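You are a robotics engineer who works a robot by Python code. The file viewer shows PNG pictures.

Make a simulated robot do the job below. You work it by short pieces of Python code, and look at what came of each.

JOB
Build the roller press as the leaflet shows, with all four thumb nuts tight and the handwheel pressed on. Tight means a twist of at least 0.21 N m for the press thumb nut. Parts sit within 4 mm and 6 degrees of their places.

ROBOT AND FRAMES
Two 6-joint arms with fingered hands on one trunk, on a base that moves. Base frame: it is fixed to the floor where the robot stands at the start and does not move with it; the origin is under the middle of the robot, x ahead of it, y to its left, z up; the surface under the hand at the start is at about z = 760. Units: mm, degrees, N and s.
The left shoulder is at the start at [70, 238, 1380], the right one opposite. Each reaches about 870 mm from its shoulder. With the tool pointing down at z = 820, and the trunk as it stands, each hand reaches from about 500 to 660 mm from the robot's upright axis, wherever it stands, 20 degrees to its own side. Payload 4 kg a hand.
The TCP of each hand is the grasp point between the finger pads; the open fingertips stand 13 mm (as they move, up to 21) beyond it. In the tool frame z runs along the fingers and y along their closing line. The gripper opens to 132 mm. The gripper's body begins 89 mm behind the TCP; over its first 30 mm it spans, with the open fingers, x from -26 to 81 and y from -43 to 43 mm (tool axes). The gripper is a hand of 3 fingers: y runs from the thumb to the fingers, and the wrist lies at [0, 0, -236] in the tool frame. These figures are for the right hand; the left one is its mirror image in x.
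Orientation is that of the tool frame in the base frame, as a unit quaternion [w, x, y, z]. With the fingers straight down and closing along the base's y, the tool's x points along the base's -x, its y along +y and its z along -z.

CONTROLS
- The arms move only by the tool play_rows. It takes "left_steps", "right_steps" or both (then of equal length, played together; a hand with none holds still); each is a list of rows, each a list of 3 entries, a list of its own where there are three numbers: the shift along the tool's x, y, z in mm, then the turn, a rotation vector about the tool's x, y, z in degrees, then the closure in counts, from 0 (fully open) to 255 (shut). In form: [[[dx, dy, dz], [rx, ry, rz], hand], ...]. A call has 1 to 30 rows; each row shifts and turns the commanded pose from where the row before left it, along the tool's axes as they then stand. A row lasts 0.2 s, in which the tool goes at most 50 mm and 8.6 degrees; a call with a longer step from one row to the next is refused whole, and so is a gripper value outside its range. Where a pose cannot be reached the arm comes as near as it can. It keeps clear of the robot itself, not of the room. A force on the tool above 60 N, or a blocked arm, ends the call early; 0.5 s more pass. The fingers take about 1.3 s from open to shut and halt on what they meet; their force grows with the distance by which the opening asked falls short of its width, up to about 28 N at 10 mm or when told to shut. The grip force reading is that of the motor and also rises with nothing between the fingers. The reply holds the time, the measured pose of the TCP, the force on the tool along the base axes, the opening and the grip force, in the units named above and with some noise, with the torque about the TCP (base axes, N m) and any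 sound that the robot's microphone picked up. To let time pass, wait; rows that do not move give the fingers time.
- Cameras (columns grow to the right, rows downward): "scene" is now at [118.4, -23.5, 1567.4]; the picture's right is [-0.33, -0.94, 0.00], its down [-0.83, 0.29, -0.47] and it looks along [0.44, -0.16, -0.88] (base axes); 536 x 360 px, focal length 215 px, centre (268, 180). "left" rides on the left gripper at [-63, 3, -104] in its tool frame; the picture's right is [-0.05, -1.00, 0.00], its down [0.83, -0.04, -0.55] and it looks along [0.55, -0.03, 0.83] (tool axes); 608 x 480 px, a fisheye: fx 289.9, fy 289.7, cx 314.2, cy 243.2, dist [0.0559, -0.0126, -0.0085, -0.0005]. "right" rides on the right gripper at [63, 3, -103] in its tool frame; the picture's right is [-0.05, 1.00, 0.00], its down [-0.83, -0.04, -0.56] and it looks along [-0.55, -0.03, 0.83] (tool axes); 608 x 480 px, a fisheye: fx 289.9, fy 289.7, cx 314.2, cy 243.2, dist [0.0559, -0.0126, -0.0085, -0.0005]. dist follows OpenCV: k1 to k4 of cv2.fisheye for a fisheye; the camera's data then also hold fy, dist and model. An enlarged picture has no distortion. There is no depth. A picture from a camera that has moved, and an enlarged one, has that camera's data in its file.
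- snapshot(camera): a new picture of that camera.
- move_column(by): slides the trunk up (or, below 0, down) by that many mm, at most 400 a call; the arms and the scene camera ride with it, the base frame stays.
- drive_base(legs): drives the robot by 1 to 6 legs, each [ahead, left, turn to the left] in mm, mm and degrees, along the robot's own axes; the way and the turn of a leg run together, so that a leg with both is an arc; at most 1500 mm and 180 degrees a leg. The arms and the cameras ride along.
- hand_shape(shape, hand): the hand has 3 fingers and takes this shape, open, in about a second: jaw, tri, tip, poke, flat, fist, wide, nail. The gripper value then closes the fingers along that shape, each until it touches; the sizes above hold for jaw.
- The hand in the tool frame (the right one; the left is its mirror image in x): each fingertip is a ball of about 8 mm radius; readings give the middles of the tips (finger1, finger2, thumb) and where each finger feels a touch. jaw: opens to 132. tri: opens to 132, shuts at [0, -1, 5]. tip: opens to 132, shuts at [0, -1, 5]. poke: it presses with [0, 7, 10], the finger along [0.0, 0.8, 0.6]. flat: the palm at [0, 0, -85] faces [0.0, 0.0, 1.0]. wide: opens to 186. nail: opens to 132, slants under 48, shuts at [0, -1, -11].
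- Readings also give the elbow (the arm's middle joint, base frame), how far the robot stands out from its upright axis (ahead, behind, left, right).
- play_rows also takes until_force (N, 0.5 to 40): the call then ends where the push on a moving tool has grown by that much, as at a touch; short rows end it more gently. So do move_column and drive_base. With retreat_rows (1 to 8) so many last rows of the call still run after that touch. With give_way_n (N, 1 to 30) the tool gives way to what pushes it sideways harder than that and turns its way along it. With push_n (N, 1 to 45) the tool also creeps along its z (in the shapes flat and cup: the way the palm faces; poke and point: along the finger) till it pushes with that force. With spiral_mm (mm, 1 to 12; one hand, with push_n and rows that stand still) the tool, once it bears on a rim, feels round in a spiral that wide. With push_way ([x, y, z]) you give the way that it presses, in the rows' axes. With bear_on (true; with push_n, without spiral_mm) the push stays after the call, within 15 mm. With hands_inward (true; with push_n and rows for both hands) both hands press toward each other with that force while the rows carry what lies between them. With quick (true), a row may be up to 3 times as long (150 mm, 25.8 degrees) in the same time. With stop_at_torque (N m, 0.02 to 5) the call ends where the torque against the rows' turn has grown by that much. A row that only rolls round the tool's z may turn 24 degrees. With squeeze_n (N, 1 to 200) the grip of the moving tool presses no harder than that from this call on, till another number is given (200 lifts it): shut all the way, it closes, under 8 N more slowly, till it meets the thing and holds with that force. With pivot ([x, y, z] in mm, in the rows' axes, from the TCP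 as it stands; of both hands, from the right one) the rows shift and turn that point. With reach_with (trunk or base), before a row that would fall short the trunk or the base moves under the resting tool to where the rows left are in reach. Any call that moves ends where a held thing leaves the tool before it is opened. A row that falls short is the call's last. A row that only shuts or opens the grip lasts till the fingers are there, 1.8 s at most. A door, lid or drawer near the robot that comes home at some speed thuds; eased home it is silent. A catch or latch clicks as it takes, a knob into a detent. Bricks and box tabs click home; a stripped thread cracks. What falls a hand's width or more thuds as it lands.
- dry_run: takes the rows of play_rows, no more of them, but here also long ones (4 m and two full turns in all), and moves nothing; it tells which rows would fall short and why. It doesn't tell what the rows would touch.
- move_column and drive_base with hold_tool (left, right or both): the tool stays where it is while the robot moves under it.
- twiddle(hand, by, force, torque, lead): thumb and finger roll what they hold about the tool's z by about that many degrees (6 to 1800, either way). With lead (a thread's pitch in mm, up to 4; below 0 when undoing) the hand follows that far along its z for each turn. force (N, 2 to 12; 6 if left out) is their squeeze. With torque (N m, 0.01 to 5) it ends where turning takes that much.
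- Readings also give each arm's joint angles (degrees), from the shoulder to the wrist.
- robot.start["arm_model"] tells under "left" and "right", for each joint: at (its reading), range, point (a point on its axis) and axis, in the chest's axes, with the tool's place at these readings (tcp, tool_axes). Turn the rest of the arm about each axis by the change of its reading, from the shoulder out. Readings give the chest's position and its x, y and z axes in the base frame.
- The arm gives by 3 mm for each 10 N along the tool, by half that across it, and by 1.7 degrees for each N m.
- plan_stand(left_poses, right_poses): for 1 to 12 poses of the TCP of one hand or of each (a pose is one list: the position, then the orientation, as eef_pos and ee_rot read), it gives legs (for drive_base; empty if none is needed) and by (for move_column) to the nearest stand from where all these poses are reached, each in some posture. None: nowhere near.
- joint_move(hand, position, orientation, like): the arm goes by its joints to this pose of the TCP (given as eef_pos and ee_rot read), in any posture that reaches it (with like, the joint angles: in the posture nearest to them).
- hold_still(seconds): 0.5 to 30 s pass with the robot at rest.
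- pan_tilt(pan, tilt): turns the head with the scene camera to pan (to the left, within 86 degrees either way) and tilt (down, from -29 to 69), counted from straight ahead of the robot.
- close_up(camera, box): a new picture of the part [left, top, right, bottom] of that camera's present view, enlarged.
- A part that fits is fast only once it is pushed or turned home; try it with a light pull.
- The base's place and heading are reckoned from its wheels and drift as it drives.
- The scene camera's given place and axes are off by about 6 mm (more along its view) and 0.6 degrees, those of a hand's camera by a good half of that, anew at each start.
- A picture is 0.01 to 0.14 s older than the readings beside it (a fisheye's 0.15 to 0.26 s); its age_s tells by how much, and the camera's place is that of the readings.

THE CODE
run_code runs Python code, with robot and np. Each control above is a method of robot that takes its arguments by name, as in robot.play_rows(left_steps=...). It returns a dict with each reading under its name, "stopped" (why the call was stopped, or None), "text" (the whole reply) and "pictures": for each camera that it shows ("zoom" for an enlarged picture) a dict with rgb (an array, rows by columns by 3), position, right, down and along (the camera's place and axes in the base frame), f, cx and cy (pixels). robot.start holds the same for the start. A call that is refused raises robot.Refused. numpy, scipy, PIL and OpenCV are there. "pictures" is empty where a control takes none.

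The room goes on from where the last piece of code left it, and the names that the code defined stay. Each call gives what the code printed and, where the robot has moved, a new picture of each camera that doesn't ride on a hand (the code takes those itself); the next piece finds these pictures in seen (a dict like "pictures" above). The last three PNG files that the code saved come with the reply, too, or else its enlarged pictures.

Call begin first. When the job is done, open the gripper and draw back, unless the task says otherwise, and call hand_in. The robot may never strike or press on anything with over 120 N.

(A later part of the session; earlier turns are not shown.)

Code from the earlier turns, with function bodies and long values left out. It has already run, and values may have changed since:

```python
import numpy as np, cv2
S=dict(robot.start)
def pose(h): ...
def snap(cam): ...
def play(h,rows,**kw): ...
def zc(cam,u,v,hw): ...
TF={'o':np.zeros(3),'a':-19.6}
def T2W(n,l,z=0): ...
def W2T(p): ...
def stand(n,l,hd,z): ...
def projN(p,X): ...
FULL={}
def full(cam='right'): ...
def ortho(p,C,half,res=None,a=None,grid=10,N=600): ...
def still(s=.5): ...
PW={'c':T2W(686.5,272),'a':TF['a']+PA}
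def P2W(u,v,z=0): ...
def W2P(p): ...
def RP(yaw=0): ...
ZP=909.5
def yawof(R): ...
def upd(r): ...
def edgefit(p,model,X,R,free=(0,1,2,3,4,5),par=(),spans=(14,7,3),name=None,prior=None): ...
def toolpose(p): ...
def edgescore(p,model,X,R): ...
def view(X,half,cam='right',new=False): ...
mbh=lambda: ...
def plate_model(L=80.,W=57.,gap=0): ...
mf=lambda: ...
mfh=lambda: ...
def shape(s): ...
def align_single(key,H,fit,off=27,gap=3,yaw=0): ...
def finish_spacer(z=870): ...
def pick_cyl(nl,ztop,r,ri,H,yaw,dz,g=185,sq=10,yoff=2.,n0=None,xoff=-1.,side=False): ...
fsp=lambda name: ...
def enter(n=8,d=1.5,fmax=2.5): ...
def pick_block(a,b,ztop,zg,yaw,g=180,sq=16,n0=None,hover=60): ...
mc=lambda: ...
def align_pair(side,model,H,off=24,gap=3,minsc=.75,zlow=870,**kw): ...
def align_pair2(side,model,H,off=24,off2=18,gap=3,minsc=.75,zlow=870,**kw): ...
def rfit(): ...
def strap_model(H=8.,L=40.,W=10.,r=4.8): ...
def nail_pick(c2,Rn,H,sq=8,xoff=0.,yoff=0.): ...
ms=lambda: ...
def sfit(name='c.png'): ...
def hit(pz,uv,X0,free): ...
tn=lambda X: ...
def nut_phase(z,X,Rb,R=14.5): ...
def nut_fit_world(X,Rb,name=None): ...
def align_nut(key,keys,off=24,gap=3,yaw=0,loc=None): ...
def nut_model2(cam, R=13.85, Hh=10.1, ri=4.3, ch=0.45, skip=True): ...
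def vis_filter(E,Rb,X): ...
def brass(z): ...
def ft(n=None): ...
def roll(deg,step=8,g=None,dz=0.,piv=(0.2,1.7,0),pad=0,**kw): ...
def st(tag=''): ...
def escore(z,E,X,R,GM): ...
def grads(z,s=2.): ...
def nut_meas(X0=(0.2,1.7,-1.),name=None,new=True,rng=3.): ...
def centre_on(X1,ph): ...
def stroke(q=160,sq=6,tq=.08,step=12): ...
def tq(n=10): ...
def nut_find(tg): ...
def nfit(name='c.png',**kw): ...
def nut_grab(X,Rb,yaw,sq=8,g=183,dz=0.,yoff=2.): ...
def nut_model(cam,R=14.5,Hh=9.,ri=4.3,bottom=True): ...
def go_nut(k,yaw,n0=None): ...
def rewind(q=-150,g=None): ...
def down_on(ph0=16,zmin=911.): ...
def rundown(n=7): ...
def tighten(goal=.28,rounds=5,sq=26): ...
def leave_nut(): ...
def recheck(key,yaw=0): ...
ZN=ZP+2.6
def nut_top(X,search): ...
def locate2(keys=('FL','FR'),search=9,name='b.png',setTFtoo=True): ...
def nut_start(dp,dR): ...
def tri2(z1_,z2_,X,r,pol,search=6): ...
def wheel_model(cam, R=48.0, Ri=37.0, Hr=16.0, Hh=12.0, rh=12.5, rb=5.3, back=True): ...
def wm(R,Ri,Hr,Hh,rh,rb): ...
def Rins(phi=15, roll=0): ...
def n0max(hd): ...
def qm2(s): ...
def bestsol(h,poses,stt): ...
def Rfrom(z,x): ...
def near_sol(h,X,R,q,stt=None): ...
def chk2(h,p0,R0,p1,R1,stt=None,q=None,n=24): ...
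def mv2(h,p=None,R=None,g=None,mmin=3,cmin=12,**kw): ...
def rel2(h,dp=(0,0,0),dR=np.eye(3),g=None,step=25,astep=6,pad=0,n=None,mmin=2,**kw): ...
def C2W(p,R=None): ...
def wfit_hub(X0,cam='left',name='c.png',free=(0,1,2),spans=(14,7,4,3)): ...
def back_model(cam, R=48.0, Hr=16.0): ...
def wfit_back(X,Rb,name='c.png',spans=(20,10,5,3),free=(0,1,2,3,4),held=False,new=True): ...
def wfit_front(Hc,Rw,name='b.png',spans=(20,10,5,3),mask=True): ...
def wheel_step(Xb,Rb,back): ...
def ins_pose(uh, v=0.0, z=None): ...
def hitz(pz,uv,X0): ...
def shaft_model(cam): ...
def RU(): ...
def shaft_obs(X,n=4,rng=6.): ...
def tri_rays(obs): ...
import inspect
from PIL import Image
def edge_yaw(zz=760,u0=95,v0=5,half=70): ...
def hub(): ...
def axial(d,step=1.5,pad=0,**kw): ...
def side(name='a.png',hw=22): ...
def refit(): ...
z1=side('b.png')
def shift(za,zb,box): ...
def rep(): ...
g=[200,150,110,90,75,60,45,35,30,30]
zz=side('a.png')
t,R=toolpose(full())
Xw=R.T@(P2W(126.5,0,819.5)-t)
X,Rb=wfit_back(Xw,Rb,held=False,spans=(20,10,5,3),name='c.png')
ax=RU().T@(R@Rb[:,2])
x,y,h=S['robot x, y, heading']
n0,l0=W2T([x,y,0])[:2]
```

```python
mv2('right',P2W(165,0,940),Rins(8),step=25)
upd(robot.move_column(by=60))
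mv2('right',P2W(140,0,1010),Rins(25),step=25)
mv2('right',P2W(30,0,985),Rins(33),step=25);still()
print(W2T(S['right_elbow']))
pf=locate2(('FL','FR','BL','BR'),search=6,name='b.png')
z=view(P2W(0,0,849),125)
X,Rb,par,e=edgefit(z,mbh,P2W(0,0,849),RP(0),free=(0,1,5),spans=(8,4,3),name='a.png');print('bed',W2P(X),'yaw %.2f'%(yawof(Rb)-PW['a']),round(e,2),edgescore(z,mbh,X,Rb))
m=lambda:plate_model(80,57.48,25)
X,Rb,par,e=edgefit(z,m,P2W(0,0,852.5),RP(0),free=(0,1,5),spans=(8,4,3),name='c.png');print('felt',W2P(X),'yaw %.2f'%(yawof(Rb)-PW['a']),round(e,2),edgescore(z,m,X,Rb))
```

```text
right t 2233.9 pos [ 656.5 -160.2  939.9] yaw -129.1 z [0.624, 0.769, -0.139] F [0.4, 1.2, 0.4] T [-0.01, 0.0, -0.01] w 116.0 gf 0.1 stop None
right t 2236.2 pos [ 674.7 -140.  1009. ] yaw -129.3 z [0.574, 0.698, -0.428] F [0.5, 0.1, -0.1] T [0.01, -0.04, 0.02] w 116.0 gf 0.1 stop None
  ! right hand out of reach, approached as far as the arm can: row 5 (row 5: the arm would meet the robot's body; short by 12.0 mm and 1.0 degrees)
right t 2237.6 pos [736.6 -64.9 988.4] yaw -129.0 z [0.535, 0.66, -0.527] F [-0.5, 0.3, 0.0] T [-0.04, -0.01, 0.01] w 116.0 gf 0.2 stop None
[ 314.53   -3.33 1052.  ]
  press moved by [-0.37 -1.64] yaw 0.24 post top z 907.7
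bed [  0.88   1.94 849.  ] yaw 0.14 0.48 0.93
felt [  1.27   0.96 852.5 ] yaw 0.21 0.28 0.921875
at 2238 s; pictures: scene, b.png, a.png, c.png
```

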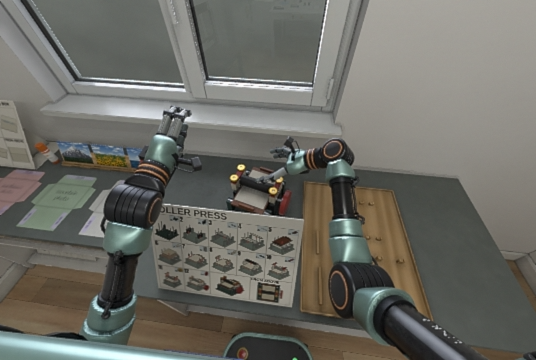

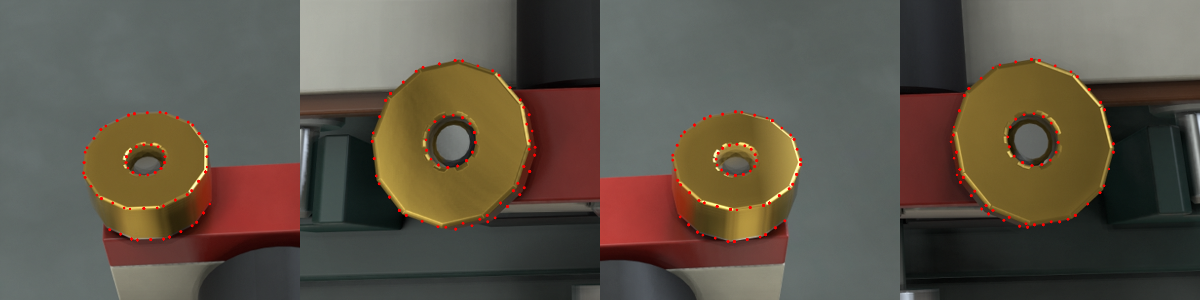

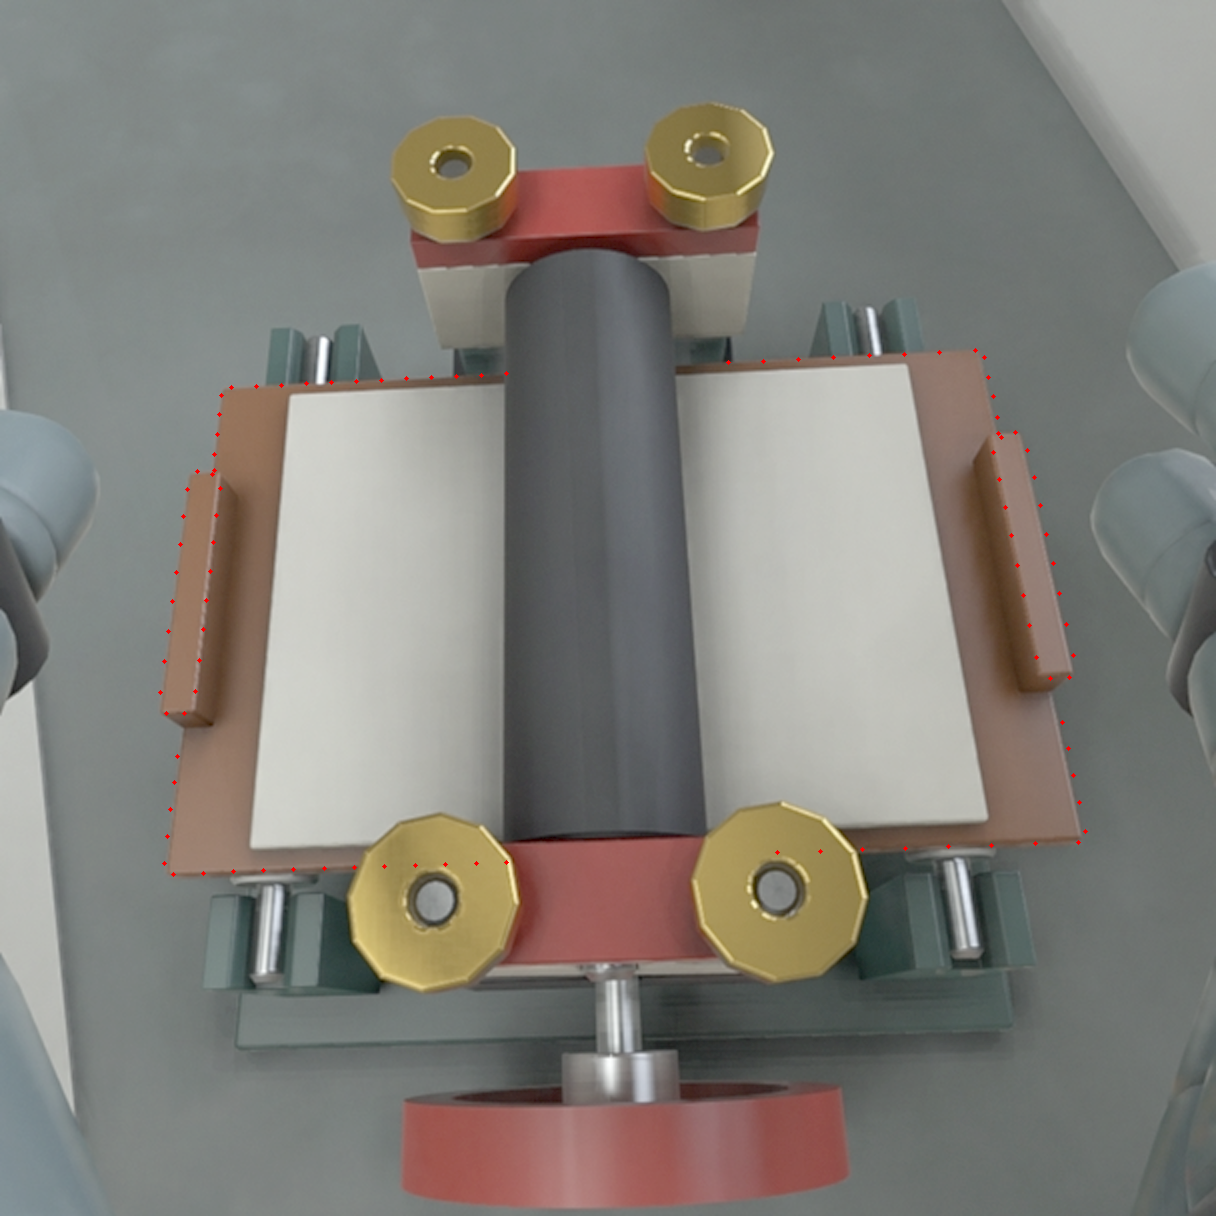

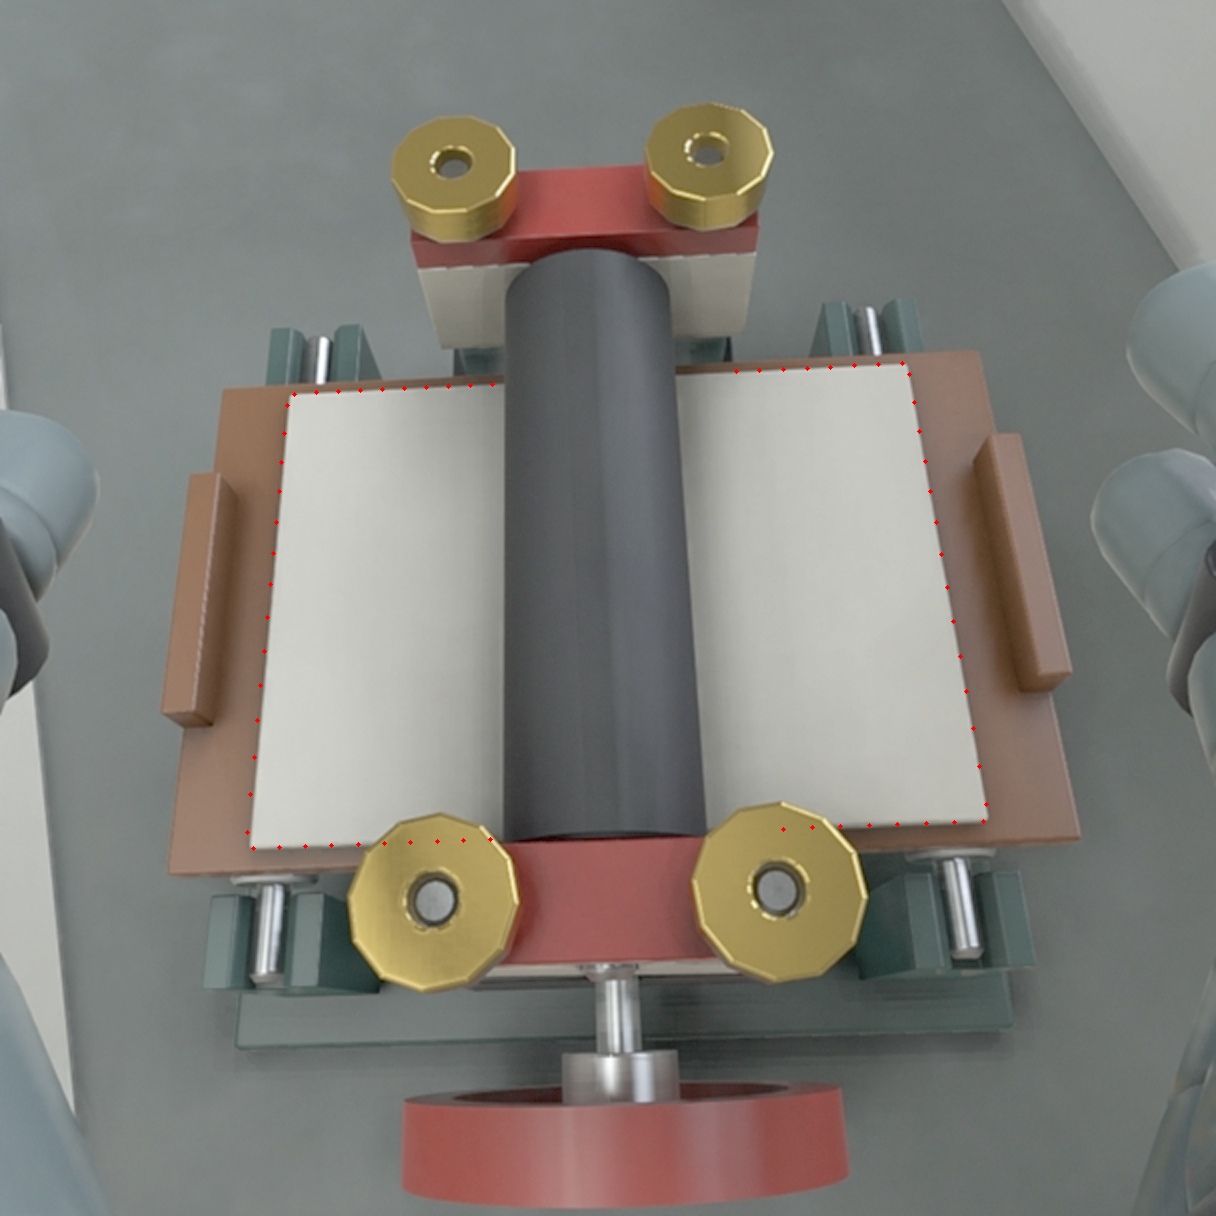

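```python
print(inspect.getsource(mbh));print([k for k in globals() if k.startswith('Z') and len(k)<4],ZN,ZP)
ims=[]
for zz in(838,849):
    ims.append(ortho(z,P2W(0,0,zz),(118,100),res=.2,a=PW['a']+90,grid=0))
for k,im in enumerate(ims):
    H,W=im.shape[:2]
    for v in(-100,-80,-70,0,70,80,100): cv2.line(im,(int(W/2+v/.2),0),(int(W/2+v/.2),H),(0,255,255),1)
    for u in(-62,-57.5,0,57.5,62): cv2.line(im,(0,int(H/2+u/.2)),(W,int(H/2+u/.2)),(0,255,255),1)
    Image.fromarray(im).save('ab'[k]+'.png')
```

```text
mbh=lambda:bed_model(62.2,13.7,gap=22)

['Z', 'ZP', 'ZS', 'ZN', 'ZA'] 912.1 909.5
at 2238 s; pictures: a.png, b.png
```

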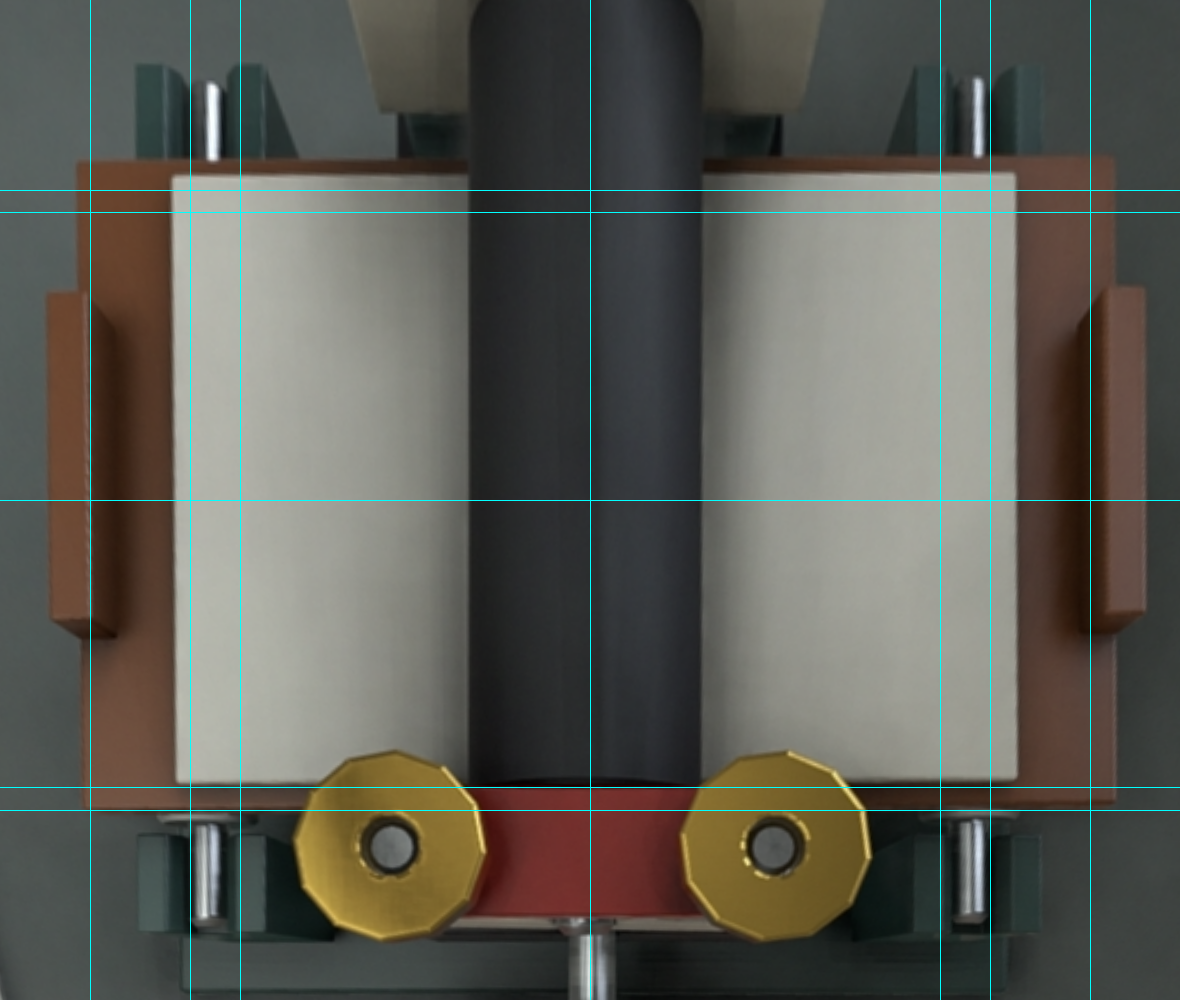

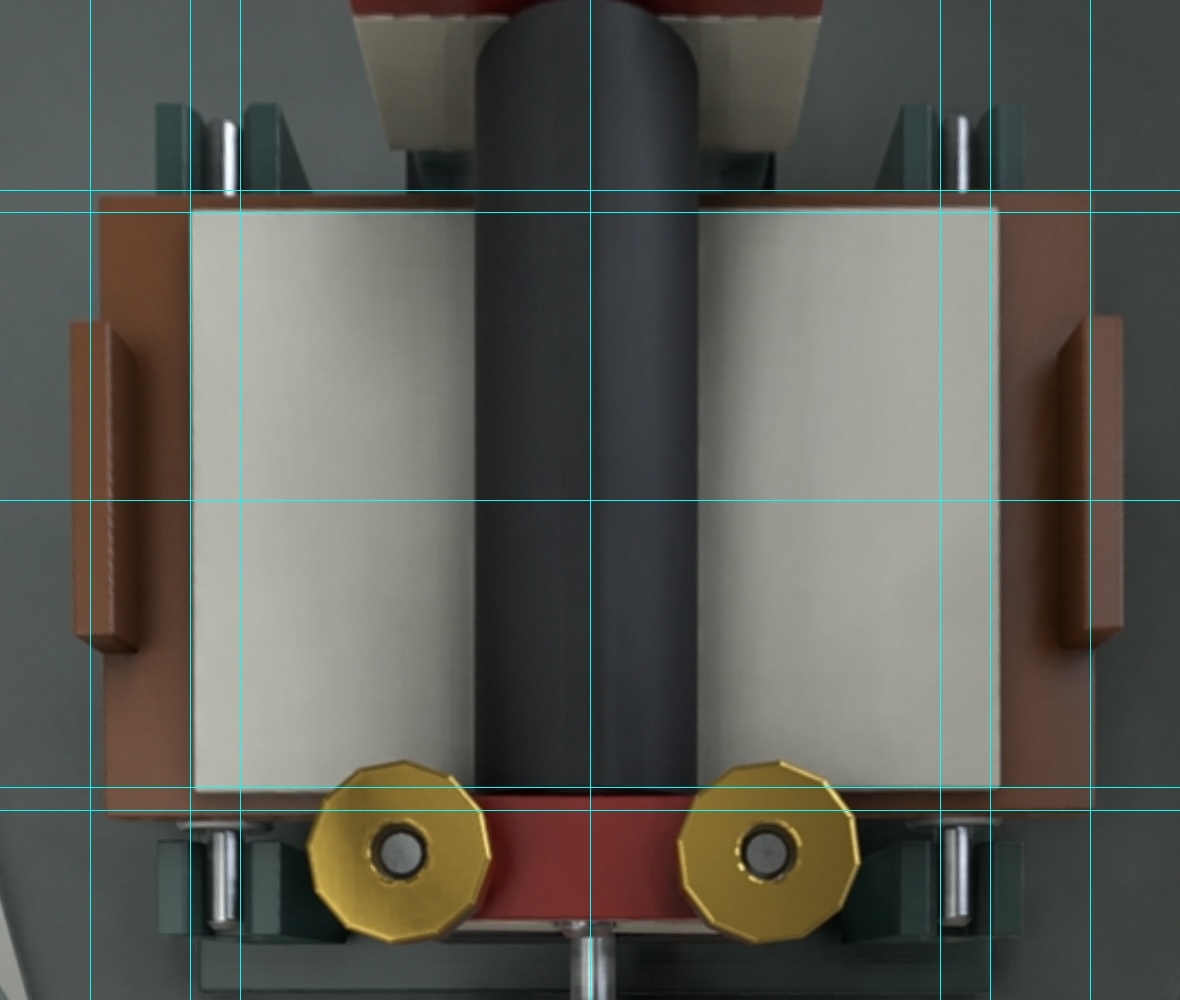

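```python
mv2('right',P2W(140,0,1020),Rins(25),step=25)
mv2('right',P2W(240,10,1040),Rins(20),g=0,step=25)
play('left',[[[0,0,0],[0,0,0],0]]*2)
upd(robot.move_column(by=50));still(3)
print(S['left_width'],S['right_width'],S['left_mean force'],S['right_mean force'])
sc=snap('scene');u,v=projN(sc,P2W(20,0,840));Image.fromarray(zc('scene',u,v,36)['rgb']).resize((1072,720)).save('a.png')
u,v=projN(sc,T2W(400,300,860));Image.fromarray(zc('scene',u,v,70)['rgb']).resize((1072,720)).save('b.png')
full();Image.fromarray(view(P2W(30,0,840),150)['rgb']).save('c.png')
```

```text
right t 2239.5 pos [ 675.  -141.3 1020.9] yaw -129.0 z [0.568, 0.701, -0.431] F [-0.4, 0.5, 0.2] T [-0.02, 0.0, 0.04] w 116.0 gf 0.1 stop None
right t 2241.1 pos [ 617.8 -225.2 1040.1] yaw -129.0 z [0.593, 0.732, -0.335] F [-0.4, 0.5, 0.1] T [0.03, 0.0, 0.0] w 131.8 gf 0.0 stop None
130.9 131.8 [-0.03, -0.03, -0.08] [0.01, -0.12, 0.07]
at 2247 s; pictures: scene, a.png, b.png, c.png
```

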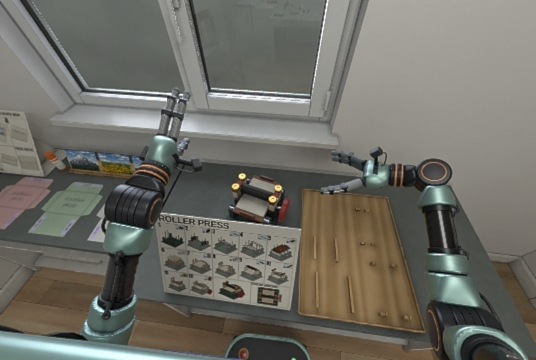

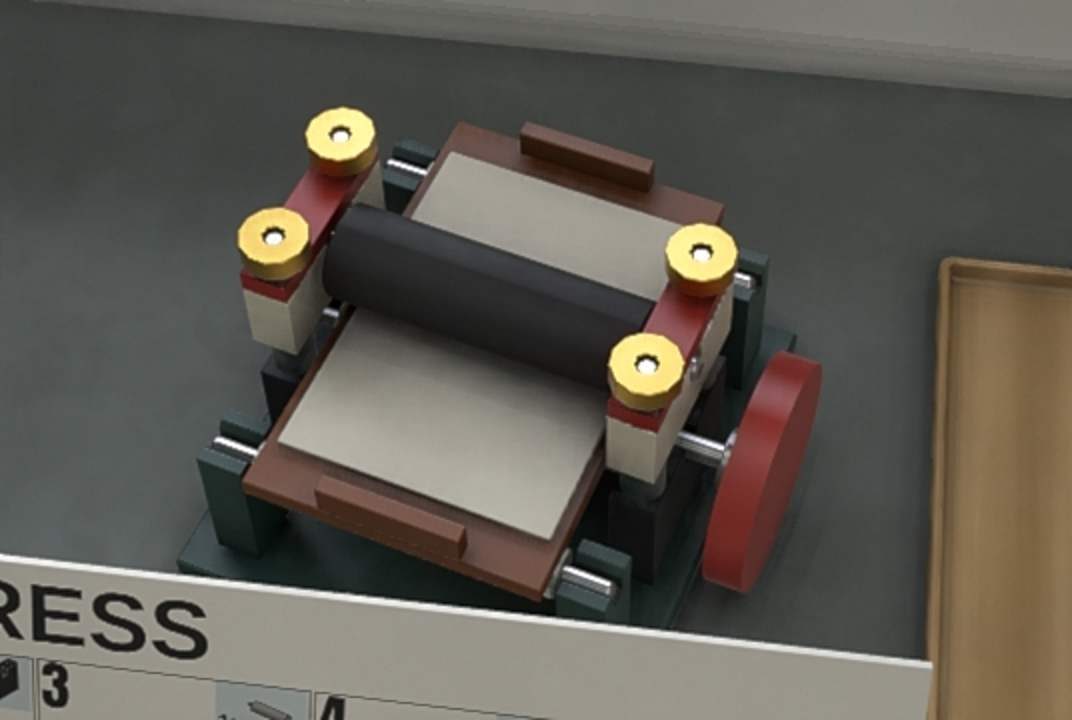

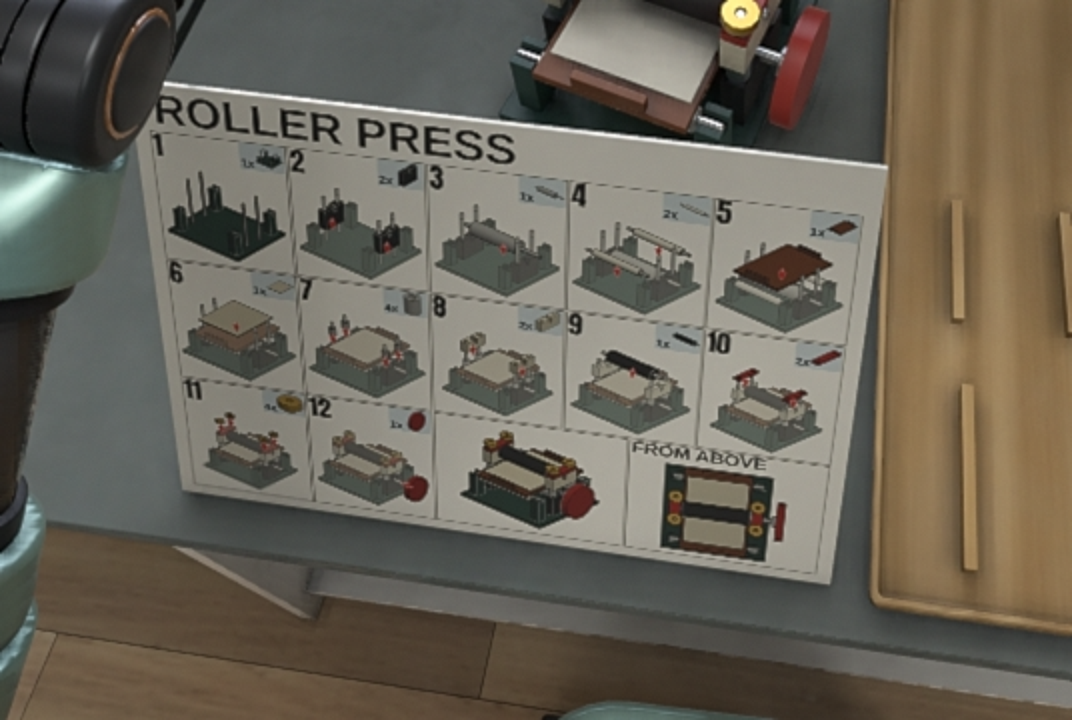

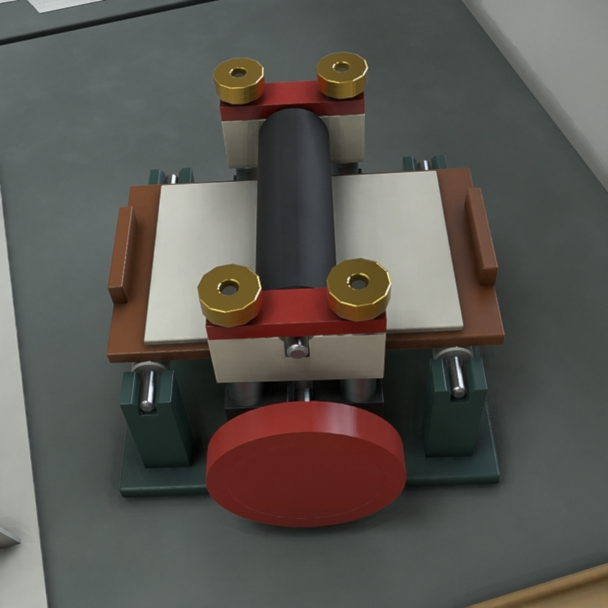

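Request:
hand_in()

```text
Handed in.
```

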